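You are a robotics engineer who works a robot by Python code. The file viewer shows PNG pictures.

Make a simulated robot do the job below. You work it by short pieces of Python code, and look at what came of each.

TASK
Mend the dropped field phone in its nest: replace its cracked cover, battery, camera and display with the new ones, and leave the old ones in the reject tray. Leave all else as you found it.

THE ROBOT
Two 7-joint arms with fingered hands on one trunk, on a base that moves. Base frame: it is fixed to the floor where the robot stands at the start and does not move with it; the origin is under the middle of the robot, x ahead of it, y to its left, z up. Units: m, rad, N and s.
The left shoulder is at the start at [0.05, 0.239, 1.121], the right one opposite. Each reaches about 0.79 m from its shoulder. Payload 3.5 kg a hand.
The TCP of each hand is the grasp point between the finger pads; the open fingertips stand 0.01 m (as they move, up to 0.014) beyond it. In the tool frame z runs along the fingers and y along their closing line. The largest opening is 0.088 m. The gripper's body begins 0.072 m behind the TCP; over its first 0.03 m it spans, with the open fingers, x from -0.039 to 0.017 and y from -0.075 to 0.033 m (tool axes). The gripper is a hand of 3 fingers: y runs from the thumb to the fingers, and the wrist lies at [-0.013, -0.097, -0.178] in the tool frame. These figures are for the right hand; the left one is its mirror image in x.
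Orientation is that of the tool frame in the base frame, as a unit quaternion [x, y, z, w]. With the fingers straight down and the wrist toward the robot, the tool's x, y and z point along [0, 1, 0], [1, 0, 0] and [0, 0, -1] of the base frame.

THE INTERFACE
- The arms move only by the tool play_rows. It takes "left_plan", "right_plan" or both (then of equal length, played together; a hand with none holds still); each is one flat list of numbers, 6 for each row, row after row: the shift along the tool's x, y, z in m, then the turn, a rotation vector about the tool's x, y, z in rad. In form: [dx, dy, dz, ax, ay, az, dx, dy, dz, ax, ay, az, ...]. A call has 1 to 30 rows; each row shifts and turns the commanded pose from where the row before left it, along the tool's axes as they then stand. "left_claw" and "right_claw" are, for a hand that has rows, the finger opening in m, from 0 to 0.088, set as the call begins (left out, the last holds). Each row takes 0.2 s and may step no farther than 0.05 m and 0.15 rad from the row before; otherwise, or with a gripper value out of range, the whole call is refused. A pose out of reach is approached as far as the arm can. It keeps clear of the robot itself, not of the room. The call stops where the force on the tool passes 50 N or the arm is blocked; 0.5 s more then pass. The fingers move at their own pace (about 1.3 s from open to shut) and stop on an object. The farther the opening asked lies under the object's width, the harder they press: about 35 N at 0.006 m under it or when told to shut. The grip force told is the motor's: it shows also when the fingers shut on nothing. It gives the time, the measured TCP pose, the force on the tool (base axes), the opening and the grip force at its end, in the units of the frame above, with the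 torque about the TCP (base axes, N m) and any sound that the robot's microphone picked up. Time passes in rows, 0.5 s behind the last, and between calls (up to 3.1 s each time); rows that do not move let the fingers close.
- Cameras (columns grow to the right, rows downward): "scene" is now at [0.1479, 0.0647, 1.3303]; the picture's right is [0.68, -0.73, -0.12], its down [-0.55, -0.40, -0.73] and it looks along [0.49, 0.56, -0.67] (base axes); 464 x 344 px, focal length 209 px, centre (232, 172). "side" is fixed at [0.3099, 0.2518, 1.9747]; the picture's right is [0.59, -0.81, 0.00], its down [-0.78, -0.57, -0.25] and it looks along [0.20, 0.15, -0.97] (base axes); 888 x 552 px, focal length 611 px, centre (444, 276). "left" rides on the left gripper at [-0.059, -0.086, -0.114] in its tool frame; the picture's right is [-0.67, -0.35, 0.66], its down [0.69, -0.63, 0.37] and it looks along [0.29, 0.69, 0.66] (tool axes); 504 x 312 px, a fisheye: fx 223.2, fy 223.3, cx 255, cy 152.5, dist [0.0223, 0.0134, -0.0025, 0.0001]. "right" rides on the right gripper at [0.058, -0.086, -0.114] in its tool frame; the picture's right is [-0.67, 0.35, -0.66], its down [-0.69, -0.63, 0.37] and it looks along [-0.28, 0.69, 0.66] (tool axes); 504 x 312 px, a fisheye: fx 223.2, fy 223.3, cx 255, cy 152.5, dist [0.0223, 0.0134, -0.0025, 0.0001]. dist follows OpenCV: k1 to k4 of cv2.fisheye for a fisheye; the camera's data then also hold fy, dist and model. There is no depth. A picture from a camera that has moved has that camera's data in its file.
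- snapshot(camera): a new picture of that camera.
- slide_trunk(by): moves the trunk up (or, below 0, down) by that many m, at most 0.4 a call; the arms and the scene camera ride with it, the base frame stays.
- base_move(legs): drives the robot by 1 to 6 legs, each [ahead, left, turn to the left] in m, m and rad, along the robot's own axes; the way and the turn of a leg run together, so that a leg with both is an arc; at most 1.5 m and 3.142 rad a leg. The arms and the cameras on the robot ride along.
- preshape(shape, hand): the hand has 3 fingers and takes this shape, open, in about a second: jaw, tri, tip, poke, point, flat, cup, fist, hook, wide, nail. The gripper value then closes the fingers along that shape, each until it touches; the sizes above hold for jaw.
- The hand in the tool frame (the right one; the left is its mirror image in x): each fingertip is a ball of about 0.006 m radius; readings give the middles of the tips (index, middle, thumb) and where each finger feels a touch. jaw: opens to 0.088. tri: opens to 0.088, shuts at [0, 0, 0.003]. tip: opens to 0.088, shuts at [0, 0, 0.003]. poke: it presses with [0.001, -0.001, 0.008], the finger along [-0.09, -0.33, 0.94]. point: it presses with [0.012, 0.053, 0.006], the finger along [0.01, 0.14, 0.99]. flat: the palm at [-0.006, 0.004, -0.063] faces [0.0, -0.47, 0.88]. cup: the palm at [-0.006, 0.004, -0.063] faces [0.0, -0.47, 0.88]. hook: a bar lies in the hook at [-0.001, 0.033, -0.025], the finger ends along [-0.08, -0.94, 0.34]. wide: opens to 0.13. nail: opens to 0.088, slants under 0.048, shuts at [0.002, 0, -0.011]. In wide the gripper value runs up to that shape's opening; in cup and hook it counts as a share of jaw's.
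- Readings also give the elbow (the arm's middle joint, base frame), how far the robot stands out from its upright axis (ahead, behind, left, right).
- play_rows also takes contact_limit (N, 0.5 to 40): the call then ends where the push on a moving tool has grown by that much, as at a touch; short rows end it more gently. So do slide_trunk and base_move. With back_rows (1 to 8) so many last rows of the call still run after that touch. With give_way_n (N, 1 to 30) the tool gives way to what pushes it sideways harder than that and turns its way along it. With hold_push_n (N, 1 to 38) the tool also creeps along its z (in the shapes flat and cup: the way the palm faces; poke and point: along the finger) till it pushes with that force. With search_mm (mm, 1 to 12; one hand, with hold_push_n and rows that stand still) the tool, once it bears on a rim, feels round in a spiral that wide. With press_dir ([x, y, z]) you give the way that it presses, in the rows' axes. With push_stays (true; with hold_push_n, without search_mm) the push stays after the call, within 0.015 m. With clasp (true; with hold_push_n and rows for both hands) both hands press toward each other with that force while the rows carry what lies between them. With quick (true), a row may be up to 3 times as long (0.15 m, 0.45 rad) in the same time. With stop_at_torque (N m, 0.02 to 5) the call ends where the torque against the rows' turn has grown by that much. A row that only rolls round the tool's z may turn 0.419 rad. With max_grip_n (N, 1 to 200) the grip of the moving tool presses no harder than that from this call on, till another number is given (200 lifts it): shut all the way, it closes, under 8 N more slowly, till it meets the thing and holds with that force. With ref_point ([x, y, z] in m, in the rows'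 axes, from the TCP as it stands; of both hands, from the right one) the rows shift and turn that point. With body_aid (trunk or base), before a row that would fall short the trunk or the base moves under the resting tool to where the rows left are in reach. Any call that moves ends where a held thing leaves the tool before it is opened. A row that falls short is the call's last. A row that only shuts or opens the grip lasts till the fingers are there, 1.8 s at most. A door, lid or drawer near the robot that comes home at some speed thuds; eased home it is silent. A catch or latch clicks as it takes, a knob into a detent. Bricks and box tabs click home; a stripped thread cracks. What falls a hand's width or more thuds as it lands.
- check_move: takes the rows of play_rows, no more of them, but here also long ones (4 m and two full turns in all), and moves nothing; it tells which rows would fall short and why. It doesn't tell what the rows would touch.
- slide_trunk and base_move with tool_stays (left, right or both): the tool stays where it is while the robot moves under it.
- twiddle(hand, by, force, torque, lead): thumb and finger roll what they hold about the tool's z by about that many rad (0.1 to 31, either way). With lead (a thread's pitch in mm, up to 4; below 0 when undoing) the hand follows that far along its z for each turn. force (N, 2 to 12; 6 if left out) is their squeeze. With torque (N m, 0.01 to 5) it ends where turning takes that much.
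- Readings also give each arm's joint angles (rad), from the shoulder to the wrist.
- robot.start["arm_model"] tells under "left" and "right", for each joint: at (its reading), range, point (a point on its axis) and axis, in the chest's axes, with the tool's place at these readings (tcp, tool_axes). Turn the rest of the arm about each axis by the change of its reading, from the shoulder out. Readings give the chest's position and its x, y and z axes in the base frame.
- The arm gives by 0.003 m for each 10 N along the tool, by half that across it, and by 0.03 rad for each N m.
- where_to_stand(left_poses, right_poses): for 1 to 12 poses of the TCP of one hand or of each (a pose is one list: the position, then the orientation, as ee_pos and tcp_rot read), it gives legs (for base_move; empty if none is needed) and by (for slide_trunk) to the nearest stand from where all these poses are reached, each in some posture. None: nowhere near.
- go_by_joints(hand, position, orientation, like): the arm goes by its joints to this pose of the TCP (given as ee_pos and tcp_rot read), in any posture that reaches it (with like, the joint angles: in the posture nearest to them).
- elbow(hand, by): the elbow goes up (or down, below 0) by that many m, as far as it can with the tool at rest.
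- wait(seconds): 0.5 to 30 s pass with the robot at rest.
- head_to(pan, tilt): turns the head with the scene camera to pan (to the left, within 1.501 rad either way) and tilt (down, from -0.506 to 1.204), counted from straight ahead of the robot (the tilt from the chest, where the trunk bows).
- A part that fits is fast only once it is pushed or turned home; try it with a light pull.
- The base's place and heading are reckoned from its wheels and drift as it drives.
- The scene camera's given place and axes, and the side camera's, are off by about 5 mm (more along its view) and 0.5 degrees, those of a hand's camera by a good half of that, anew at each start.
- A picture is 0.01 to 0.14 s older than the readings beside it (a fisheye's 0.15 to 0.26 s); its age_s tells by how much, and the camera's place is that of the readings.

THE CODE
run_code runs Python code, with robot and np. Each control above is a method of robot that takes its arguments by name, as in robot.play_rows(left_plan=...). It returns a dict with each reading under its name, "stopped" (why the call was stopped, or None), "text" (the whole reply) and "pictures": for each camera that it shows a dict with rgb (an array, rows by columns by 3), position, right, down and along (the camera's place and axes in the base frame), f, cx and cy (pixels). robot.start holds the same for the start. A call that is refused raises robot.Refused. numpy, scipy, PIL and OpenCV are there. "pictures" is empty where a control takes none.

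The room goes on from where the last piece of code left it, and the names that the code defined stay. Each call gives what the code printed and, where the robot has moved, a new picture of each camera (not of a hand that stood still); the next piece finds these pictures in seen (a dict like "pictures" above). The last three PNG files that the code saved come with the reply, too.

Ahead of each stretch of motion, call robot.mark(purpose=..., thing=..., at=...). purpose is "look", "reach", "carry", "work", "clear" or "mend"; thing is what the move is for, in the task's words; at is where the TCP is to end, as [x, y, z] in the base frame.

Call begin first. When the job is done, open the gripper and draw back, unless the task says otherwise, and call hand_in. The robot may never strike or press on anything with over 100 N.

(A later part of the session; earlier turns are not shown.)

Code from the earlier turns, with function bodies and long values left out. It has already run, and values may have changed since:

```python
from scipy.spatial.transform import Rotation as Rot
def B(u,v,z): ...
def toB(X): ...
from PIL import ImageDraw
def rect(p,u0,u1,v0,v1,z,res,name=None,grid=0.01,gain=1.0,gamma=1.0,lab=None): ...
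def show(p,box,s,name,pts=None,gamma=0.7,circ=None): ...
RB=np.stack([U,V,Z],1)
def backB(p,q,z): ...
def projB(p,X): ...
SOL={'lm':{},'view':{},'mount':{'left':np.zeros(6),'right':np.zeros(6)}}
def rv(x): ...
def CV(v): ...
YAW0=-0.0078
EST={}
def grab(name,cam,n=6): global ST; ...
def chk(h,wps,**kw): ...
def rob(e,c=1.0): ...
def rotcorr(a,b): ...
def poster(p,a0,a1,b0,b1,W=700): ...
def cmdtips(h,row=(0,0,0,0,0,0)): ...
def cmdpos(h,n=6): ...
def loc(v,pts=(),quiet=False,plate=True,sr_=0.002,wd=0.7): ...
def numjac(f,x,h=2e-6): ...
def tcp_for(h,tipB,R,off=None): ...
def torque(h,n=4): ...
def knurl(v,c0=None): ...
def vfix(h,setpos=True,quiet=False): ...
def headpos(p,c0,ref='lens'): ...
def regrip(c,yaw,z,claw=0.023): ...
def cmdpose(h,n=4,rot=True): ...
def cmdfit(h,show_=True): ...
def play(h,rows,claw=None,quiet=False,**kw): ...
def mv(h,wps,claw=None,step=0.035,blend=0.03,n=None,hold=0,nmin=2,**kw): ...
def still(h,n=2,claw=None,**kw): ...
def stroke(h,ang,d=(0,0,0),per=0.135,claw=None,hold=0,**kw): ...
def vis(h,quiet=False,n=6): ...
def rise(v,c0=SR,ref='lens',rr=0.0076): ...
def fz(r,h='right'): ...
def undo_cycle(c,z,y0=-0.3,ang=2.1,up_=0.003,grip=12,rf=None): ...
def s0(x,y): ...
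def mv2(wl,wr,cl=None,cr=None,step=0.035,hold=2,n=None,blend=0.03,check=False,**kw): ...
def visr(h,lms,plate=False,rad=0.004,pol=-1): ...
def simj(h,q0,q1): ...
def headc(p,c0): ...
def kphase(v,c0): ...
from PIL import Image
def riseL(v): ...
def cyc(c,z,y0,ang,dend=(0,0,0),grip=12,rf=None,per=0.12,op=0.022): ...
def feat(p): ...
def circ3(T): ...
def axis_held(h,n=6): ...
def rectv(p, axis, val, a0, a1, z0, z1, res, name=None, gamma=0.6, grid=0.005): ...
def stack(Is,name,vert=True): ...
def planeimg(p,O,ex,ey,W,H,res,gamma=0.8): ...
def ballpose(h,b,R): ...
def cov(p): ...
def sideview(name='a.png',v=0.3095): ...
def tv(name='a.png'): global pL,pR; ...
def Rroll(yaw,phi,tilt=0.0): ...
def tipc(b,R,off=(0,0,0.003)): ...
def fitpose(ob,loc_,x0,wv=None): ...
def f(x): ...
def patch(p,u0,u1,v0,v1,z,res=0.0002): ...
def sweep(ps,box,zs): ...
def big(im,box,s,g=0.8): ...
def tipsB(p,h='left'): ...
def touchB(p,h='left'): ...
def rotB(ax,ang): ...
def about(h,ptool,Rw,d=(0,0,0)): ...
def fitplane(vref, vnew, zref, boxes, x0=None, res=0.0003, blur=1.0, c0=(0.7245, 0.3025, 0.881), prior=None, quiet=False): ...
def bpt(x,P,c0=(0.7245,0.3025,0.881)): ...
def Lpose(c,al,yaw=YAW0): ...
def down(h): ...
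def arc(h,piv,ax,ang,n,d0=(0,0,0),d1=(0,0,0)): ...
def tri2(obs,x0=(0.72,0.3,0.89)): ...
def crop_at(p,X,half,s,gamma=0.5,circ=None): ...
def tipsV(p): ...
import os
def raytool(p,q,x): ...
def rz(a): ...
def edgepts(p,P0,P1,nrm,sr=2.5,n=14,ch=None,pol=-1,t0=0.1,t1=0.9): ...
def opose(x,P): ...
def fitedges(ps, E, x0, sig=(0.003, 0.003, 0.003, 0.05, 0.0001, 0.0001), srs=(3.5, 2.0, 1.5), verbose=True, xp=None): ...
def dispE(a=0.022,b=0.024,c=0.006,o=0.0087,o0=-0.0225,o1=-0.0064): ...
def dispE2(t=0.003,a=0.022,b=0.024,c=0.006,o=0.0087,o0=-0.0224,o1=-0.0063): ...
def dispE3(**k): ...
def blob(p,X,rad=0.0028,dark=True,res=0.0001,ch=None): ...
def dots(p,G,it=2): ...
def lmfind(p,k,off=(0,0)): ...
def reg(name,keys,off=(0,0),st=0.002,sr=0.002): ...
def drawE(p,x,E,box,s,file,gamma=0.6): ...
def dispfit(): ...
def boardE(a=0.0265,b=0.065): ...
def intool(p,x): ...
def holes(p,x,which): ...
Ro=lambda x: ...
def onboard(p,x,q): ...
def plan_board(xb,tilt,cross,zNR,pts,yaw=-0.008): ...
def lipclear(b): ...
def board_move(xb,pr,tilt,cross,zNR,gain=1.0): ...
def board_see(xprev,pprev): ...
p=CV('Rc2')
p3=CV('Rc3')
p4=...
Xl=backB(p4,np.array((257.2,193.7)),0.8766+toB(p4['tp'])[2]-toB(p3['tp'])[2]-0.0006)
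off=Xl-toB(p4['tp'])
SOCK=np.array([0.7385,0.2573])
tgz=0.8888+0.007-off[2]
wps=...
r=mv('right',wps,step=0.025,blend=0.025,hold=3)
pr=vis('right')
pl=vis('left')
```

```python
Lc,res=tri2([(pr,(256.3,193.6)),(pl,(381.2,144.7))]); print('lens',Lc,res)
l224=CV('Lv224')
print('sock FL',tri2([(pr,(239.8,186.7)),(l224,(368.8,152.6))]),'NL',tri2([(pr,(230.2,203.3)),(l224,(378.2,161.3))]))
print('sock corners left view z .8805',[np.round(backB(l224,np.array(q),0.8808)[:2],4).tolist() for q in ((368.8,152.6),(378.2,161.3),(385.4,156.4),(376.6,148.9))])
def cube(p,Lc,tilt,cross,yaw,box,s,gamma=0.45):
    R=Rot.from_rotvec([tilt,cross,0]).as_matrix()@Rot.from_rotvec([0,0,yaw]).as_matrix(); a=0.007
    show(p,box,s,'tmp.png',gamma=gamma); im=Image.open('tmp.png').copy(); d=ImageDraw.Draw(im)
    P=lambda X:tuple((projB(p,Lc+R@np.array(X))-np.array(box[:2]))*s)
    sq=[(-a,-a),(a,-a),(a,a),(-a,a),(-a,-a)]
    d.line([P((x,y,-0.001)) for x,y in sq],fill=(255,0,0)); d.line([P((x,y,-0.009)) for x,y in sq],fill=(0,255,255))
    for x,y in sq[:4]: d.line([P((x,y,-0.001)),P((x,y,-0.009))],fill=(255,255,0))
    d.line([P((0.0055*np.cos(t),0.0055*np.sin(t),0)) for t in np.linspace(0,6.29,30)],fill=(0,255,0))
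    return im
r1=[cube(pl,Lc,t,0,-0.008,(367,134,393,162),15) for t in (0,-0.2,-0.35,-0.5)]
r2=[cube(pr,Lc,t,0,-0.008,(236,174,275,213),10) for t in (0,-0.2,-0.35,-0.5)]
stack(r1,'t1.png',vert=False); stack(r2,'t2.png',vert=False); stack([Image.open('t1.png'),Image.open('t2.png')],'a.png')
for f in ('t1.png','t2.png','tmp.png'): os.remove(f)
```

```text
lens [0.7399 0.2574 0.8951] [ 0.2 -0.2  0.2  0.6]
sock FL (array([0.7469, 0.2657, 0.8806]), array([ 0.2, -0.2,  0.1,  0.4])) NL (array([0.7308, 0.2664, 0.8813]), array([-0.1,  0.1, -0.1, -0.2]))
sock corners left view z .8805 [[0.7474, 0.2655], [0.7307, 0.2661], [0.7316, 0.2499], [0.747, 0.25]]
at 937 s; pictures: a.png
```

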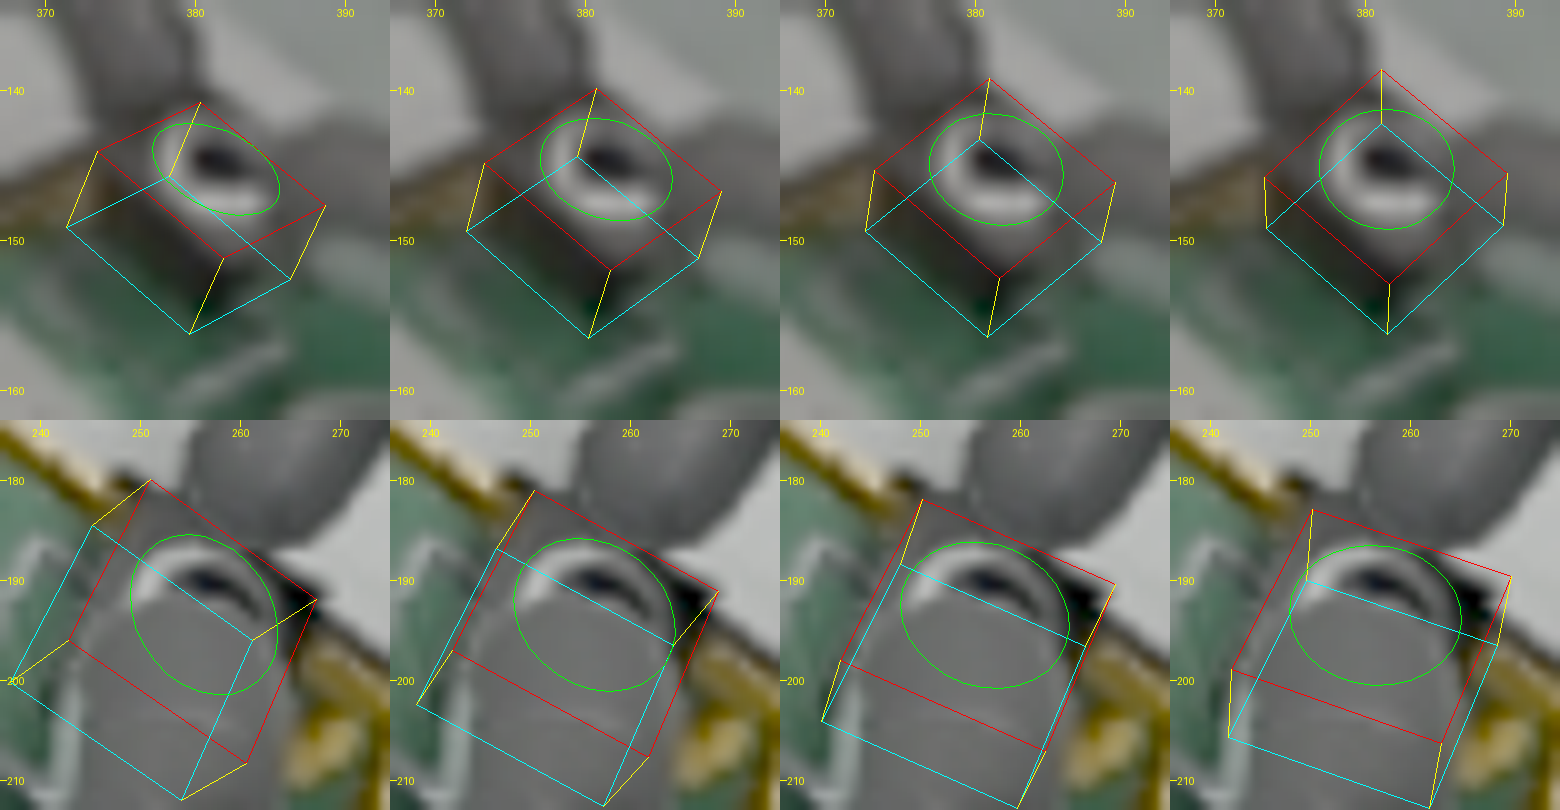

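```python
SOCK=np.array([0.7392,0.2579]); cmdfit('right',False)
pc=pr['tR'].T@(RB@Lc-pr['tp']); print(np.round(pc*1e3,1))
tg=about('right',pc,rotB((1,0,0),0.38),d=(-0.0007,0.0005,-0.0015))
chk('right',[tg])
mv('right',tg,n=6,hold=3)
pr=vis('right'); pl=vis('left')
show(pr,(205,150,305,240),11,'a.png',gamma=0.5); show(pl,(345,120,415,180),16,'b.png',gamma=0.5)
print('pred lens',toB(pr['tp']+pr['tR']@pc),projB(pl,toB(pr['tp']+pr['tR']@pc)),projB(pr,toB(pr['tp']+pr['tR']@pc)))
```

```text
[-0.1 -0.9 -6.5]
every row is in reach
right fingertips at the last pose, as now bent (base frame): [[0.577, 0.543, 0.898], [0.579, 0.511, 0.925], [0.558, 0.533, 0.9]]
t=937.7 r B=[0.7409 0.2603 0.8884] w=0.0000 gf=3.0 F=[-0.3 -1.1  0.1] T=[-0.01  0.    0.05]
  > stopped in row 4 (right hand): the held thing left the tool; the commanded pose is now the measured one
 cmd right [0.7401 0.2599 0.8885] yaw -0.0101 z [ 0.0046  0.3285 -0.9445] rms 0.26
Rv227 n [32, 32, 12, 50] res [0.08, -0.08, 0.12, -0.0] dv [-0.41  0.14  0.63] [ 1.6 -1.2  1.7] TCP [0.7408 0.2604 0.8886] yaw -0.0108 z [ 0.0043  0.3236 -0.9462]
   err vs cmd [0.7 0.4 0.1]
Lv228 n [50, 40, 30, 1] res [-0.04, 0.06, -0.02, -0.01] dv [ 0.44 -1.03 -0.26] [ 0.2  0.8 -0.1] TCP [0.7263 0.4251 0.9238] yaw -0.1016 z [-0.0698 -0.6801 -0.7298]
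   err vs cmd [ 1.8  0.1 -1.2]
pred lens [0.7399 0.2582 0.8948] [380.5846 145.6872] [256.5812 193.3805]
at 938 s; pictures: scene, right, side, a.png, b.png
```

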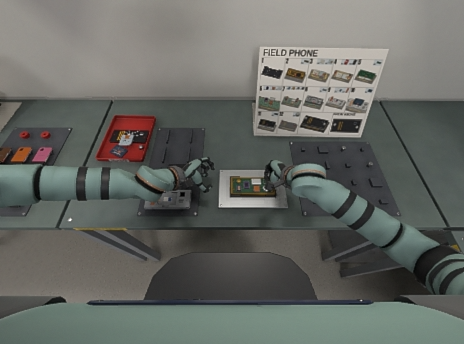

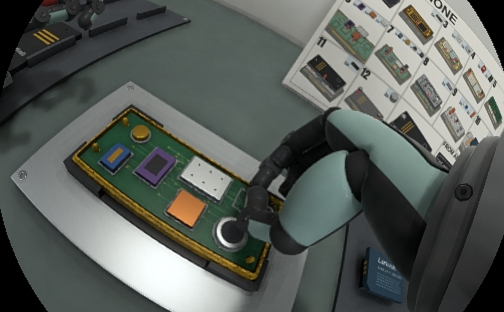

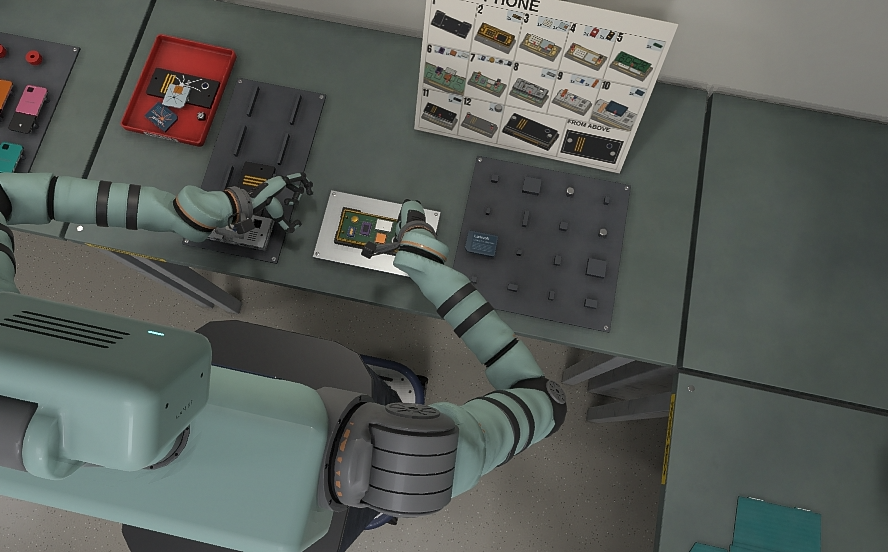

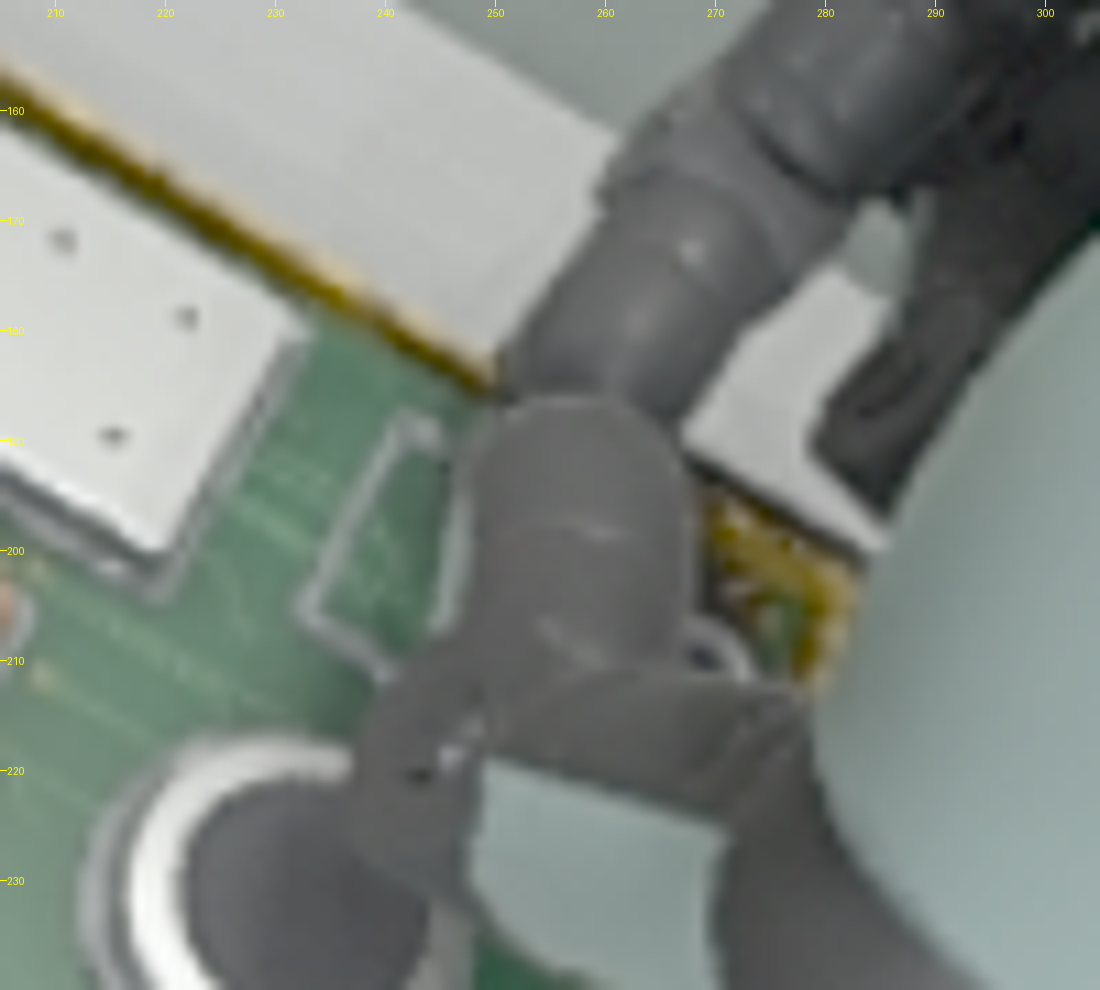

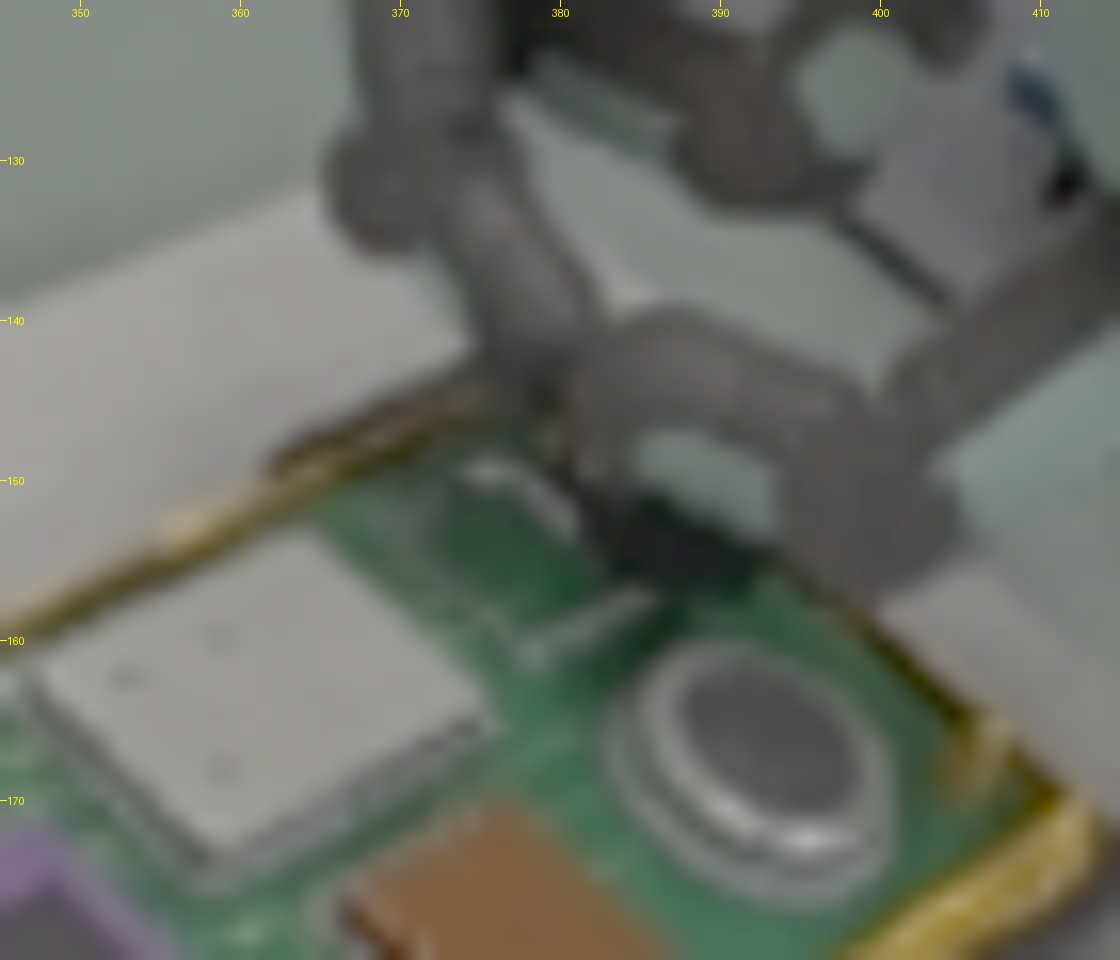

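```python
robot.mark(purpose='mend',thing='new camera',at=list(map(float,B(0.738,0.256,0.905))))
mv('right',((0.738,0.256,0.9035),Rroll(YAW0,0.05)),n=5,hold=3,claw=0.040)
pr=vis('right'); pl=vis('left')
show(pr,(195,160,295,250),11,'a.png',gamma=0.5); show(pl,(355,130,415,175),19,'b.png',gamma=0.5)
```

```text
t=939.4 r B=[0.7388 0.2546 0.9035] w=0.0400 gf=0.1 F=[-0.2  0.4 -0.5] T=[-0.01 -0.01  0.  ] meanF=[ 0.   0.3 -0.2]
Rv229 n [34, 36, 11, 45] res [0.03, -0.02, 0.03, -0.02] dv [-0.54 -0.02  0.23] [0.7 0.7 0.9] TCP [0.7384 0.2552 0.904 ] yaw -0.0107 z [-0.002   0.0494 -0.9988]
   err vs cmd [ 0.4 -0.8  0.5]
Lv230 n [50, 43, 50, 1] res [-0.02, 0.05, -0.03, 0.37] dv [ 0.82 -0.58 -0.34] [ 0.3  1.  -0.2] TCP [0.7265 0.4253 0.9238] yaw -0.1015 z [-0.0698 -0.6798 -0.73  ]
   err vs cmd [ 2.   0.3 -1.2]
at 939 s; pictures: scene, right, side, a.png, b.png
```

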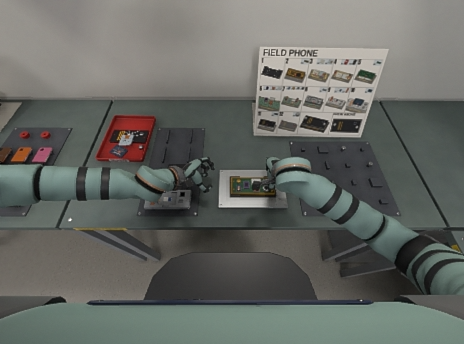

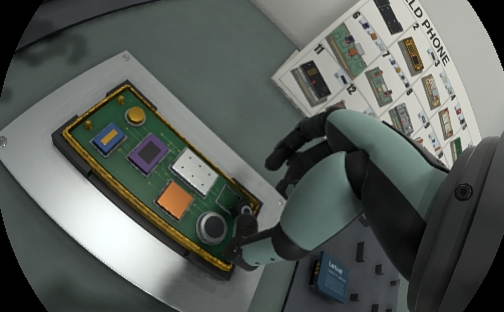

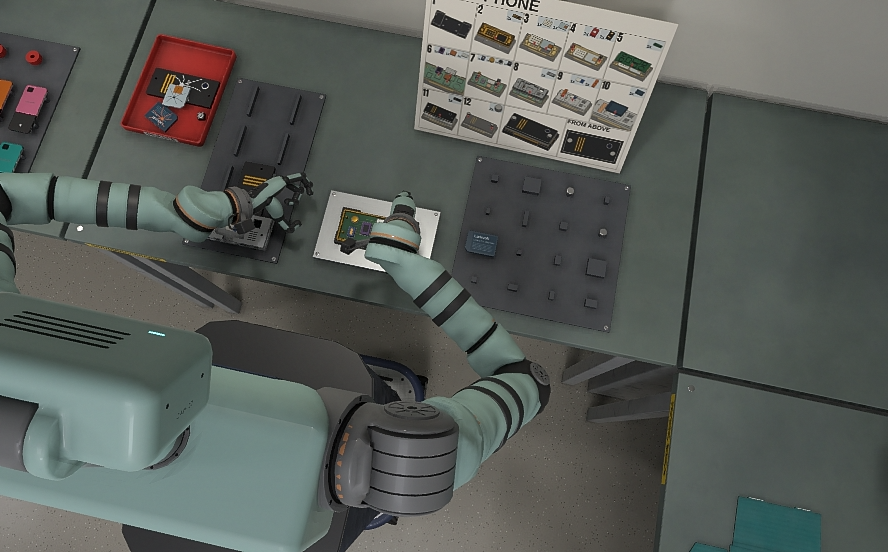

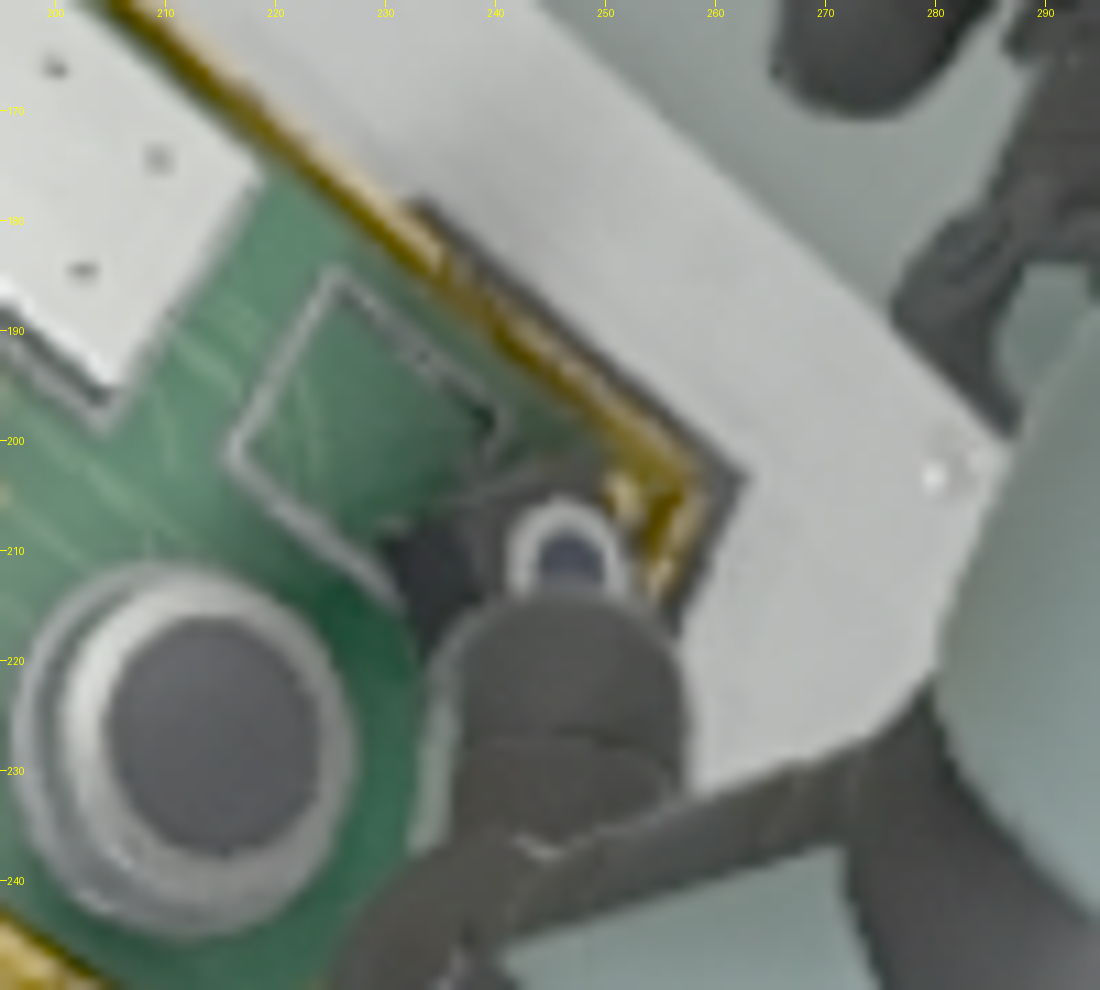

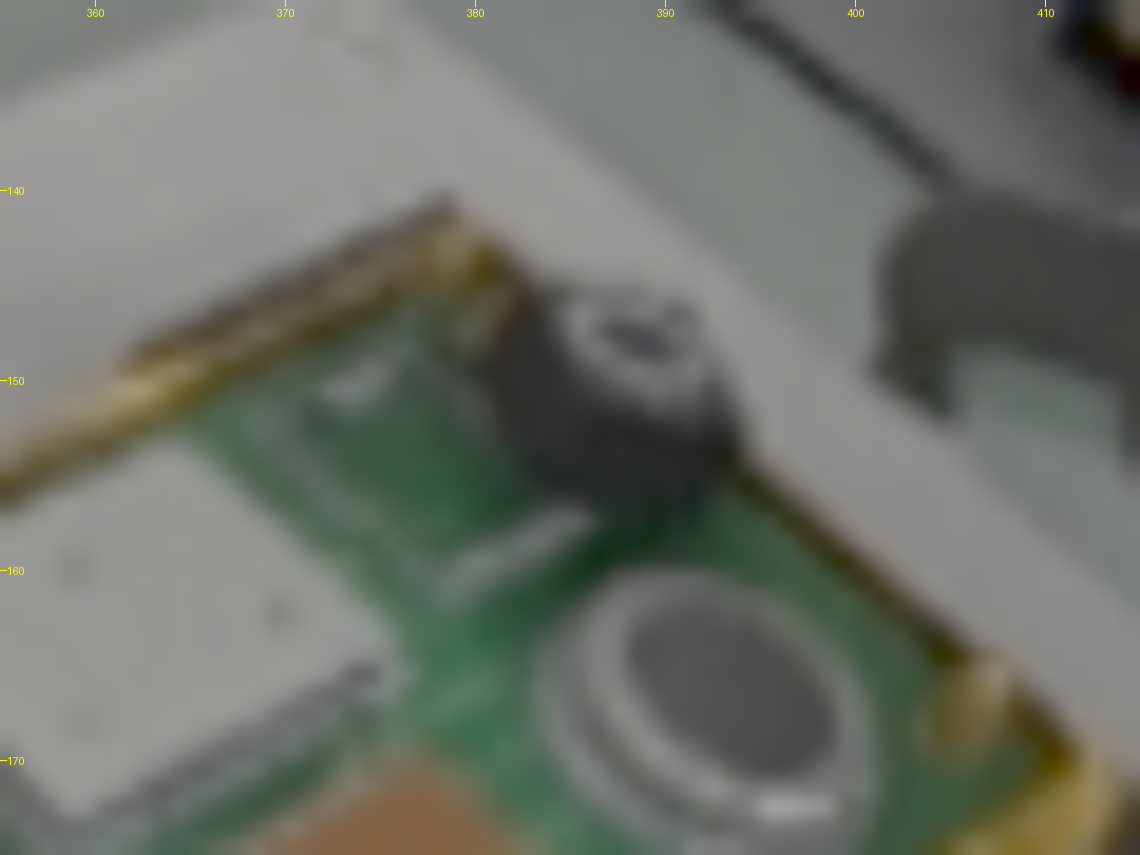

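```python
Lc,res=tri2([(pr,(246.9,211.3)),(pl,(388.2,147.6))]); print('lens',Lc,res)
for q in ((235.2,206.0),(249.5,200.2)): print(np.round(backB(pr,np.array(q),Lc[2]-0.001),4))
print(np.round(backB(pr,np.array((229.5,210.3)),Lc[2]-0.009),4))
def cubes(cands,boxl,sl,boxr,sr):
    r1=[cube(pl,*c,boxl,sl) for c in cands]; r2=[cube(pr,*c,boxr,sr) for c in cands]
    stack(r1,'t1.png',vert=False); stack(r2,'t2.png',vert=False); stack([Image.open('t1.png'),Image.open('t2.png')],'a.png')
    for f in ('t1.png','t2.png','tmp.png'): os.remove(f)
cubes([(Lc,0.08,0,y) for y in (-0.45,-0.6,-0.75)],(375,137,401,163),19,(224,193,262,231),13)
```

```text
lens [0.7353 0.2452 0.89  ] [ 0.  -0.   0.   0.1]
[0.7333 0.2548 0.889 ]
[0.7449 0.2466 0.889 ]
[0.7322 0.2538 0.881 ]
at 939 s; pictures: a.png
```

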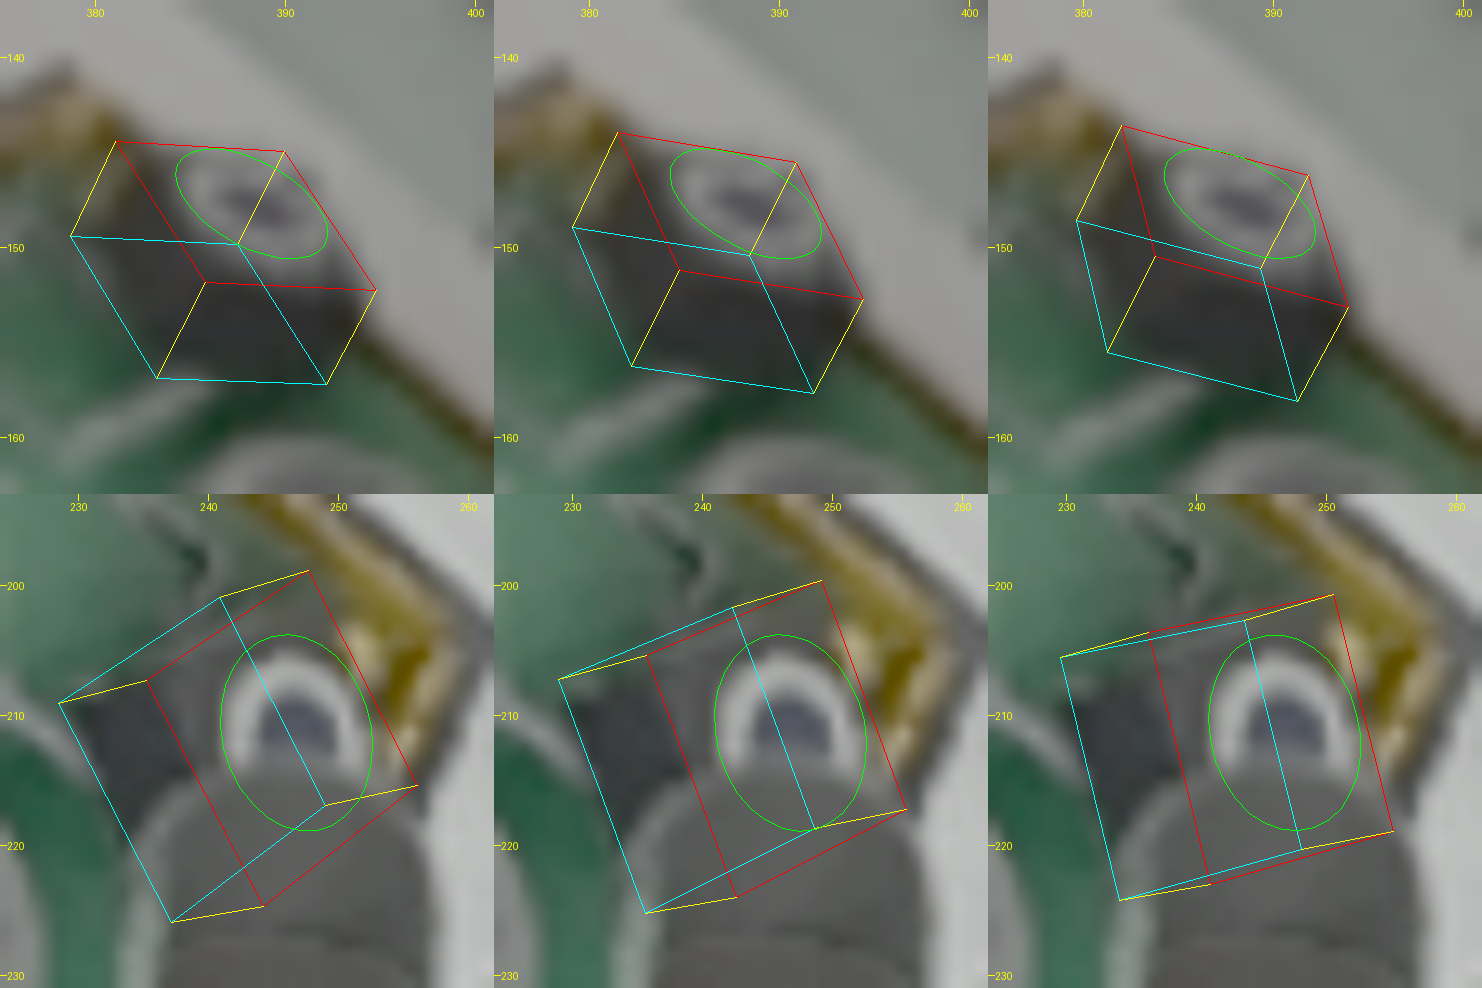

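```python
cmdfit('right',False)
Rg=Rroll(-0.53,0.3)@rv([-0.04,0,0]); print('index side dz',toB(Rg@np.array([0,0.01,0])))
if toB(Rg@np.array([0,0.01,0]))[2]>0: Rg=Rroll(-0.53,0.3)@rv([0.04,0,0])
cn=np.array([-0.0010,-0.0012,-0.0057]); Tc=np.array([0.7353,0.2452,0.8888-0.0013])-toB(Rg@cn); print(Tc)
robot.mark(purpose='mend',thing='new camera',at=list(map(float,B(*Tc))))
wps=[(Tc+np.array([0,0,0.010]),Rg),(Tc+np.array([-0.0004,0,0.003]),Rg)]
chk('right',wps,step=0.02)
mv('right',wps,claw=0.019,step=0.02,blend=0.008,hold=5,max_grip_n=3)
pr=vis('right'); pl=vis('left'); print(np.round(tipsB(pr,'right'),4), 'corner mid',toB(pr['tp']+pr['tR']@cn))
show(pr,(215,155,295,235),13,'a.png',gamma=0.5); show(pl,(360,120,420,170),19,'b.png',gamma=0.5,circ=[(RB@t,0.0055) for t in tipsB(pr,'right')])
```

```text
index side dz [ 0.0086 -0.0052  0.0004]
[0.7375 0.247  0.8823]
every row is in reach
right fingertips at the last pose, as now bent (base frame): [[0.597, 0.523, 0.895], [0.567, 0.51, 0.92], [0.546, 0.528, 0.897]]
t=942.1 r B=[0.7378 0.2465 0.8865] w=0.0200 gf=0.1 F=[0.5 0.3 0.6] T=[ 0.01 -0.01  0.04] meanF=[0.  0.2 0.2]
Rv231 n [0, 42, 12, 28] res [0.01, 0.02, -0.01] dv [-0.26  0.74 -0.09] [ 0.7 -0.  -0.3] TCP [0.7383 0.247  0.886 ] yaw -0.5150 z [ 0.1133  0.2769 -0.9541]
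   err vs cmd [ 1.2 -0.   0.7]
Lv232 n [50, 43, 33, 1] res [-0.02, 0.06, -0.04, 0.32] dv [ 0.75 -0.58 -0.35] [0.3 1.  0.2] TCP [0.7265 0.4254 0.9237] yaw -0.1013 z [-0.0697 -0.68   -0.7299]
   err vs cmd [ 2.   0.4 -1.3]
[[0.7516 0.2379 0.8961]
 [0.7275 0.2316 0.9211]
 [0.724  0.2539 0.8974]] corner mid [0.7361 0.2452 0.8912]
at 942 s; pictures: scene, right, side, a.png, b.png
```

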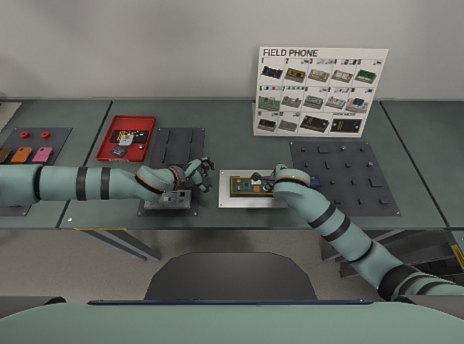

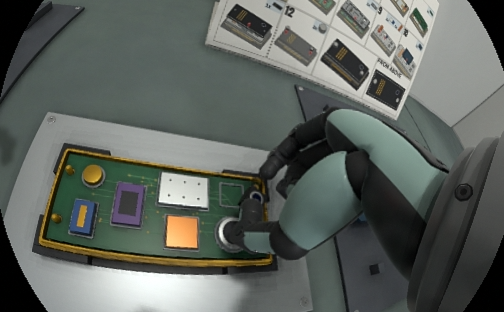

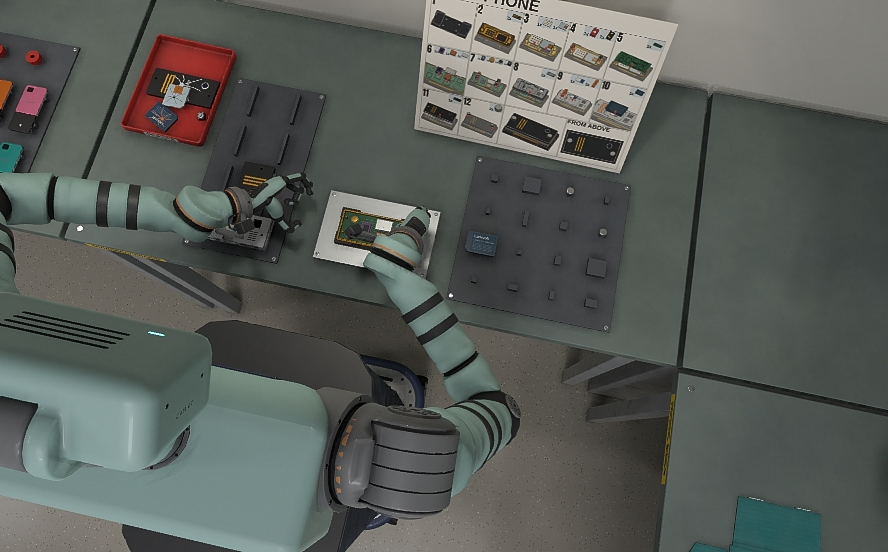

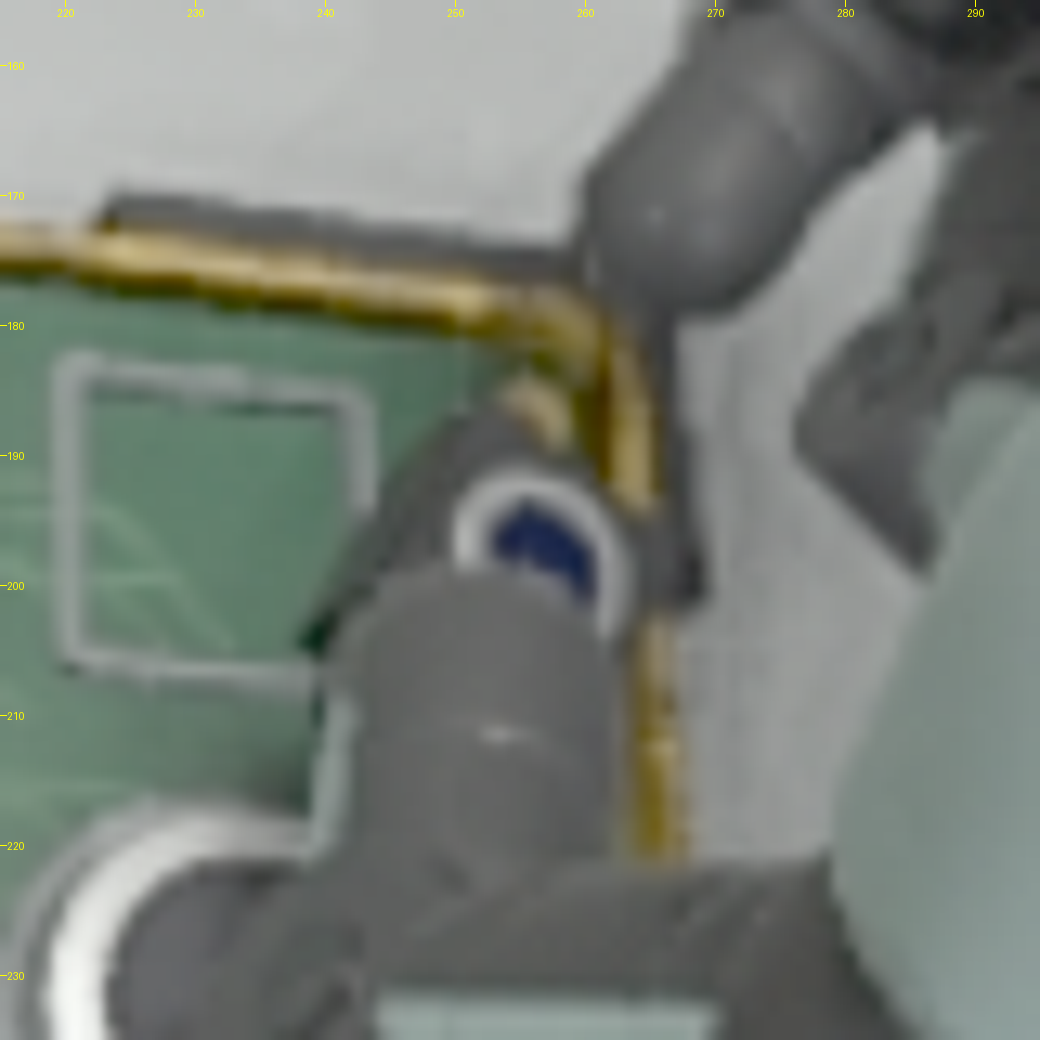

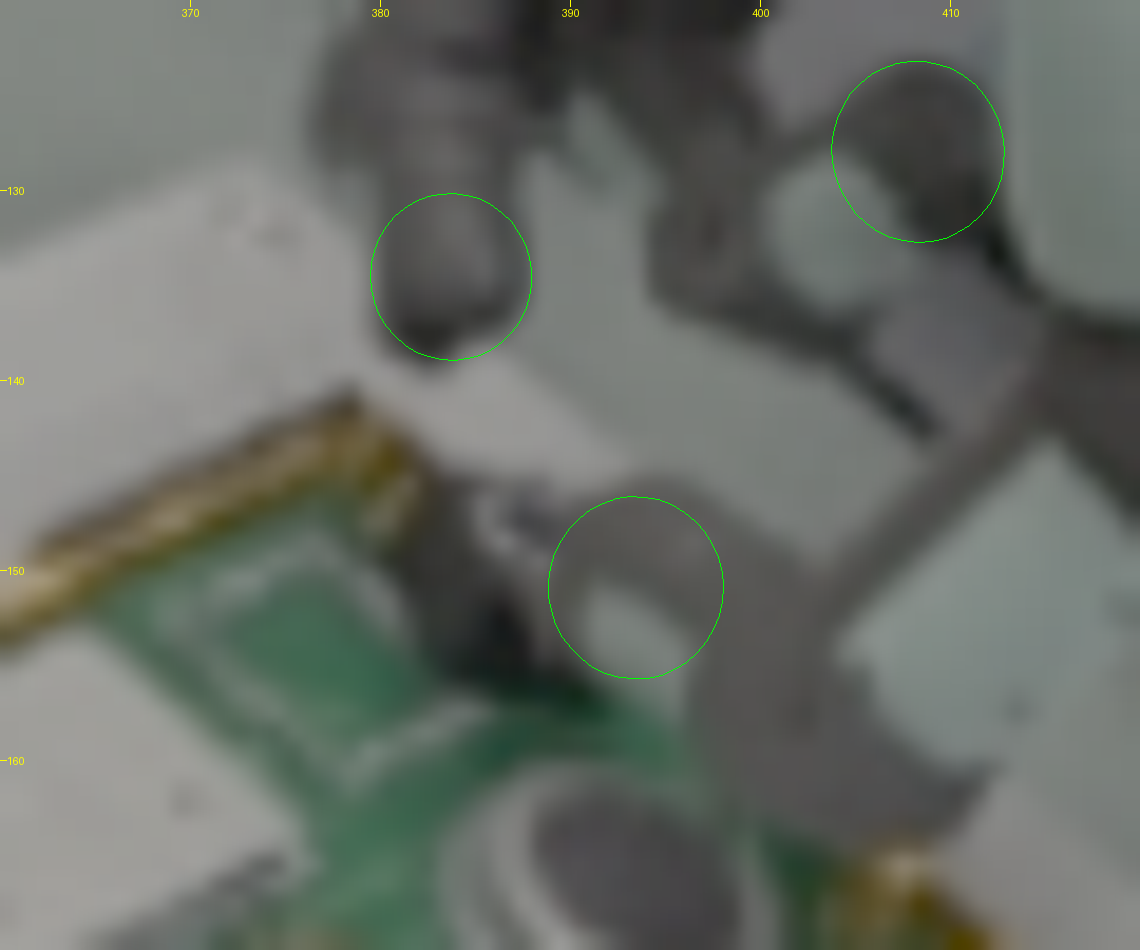

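```python
l230=CV('Lv230'); r229=CV('Rv229')
print('lens',tri2([(pr,(256.6,198.4)),(l230,(388.2,147.6))]),tri2([(pr,(256.6,198.4)),(l230,(388.2,147.6)),(r229,(246.9,211.3))]),backB(pr,np.array((256.6,198.4)),0.8898))
S=[backB(pr,np.array(q),0.8810) for q in ((220.7,183.3),(242,186),(220.5,205.8))]; print(np.round(S,4),'centre',(S[1]+S[2])/2)
print('top corners',[np.round(backB(pr,np.array(q),0.8885),4) for q in ((252.8,185.6),(268.6,199.8))])
rect(pr,0.722,0.754,0.232,0.272,0.881,0.00004,'a.png',grid=0.002,gamma=0.6)
```

```text
lens (array([0.7348, 0.2444, 0.8892]), array([-0. , -0.4,  0.5,  0.6])) (array([0.7346, 0.2453, 0.8905]), array([-0.5, -0.8,  0.6,  0.2, -0. ,  0.7])) [0.7343 0.2446 0.8898]
[[0.7467 0.2657 0.881 ]
 [0.7465 0.2504 0.881 ]
 [0.7308 0.2663 0.881 ]] centre [0.7386 0.2583 0.881 ]
top corners [array([0.7439, 0.2458, 0.8885]), array([0.7345, 0.2352, 0.8885])]
at 942 s; pictures: a.png
```

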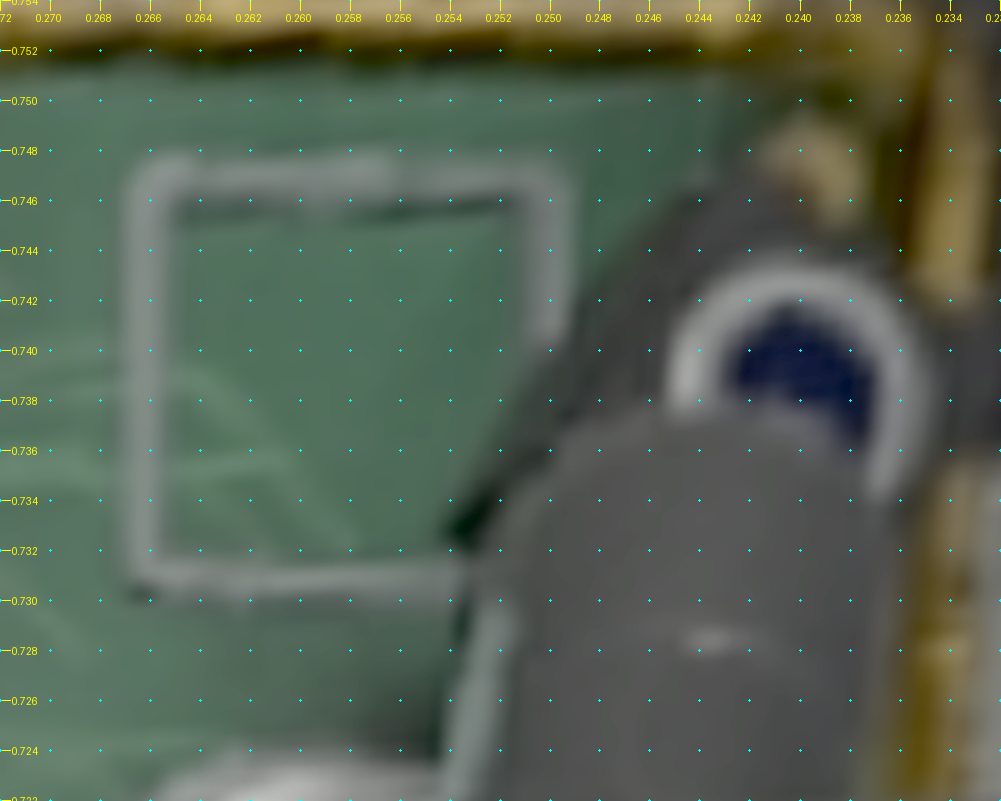

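```python
cmdfit('right',False)
tg=about('right',cn,rotB((0,0,1),-0.10),d=(-0.0012,-0.0003,-0.0032))
mv('right',tg,n=3,hold=2,quiet=True)
pr=vis('right'); print('corner mid',toB(pr['tp']+pr['tR']@cn),np.round(tipsB(pr,'right'),4),'lens?',projB(pr,np.array([0.7345,0.2447,0.8896])))
show(pr,(215,155,295,235),13,'a.png',gamma=0.5,pts=[RB@np.array([0.7345,0.2447,0.8896])])
```

```text
t=943.2 r B=[0.7357 0.2459 0.8832] w=0.0200 gf=0.0 F=[-0.3  0.5  0.7] T=[ 0.   -0.02  0.03] meanF=[-0.3  0.2 -0.1]
Rv233 n [4, 44, 10, 21] res [-0.22, -0.01, -0.02, 0.03] dv [ 0.82 -0.21 -0.47] [0.5 0.1 0.2] TCP [0.7372 0.2462 0.8832] yaw -0.6171 z [ 0.1365  0.2623 -0.9553]
   err vs cmd [ 1.  -0.4  1.1]
corner mid [0.7349 0.2446 0.8884] [[0.7495 0.2358 0.8932]
 [0.725  0.232  0.9184]
 [0.7237 0.2545 0.8947]] lens? [257.2734 194.7706]
at 943 s; pictures: scene, right, side, a.png
```

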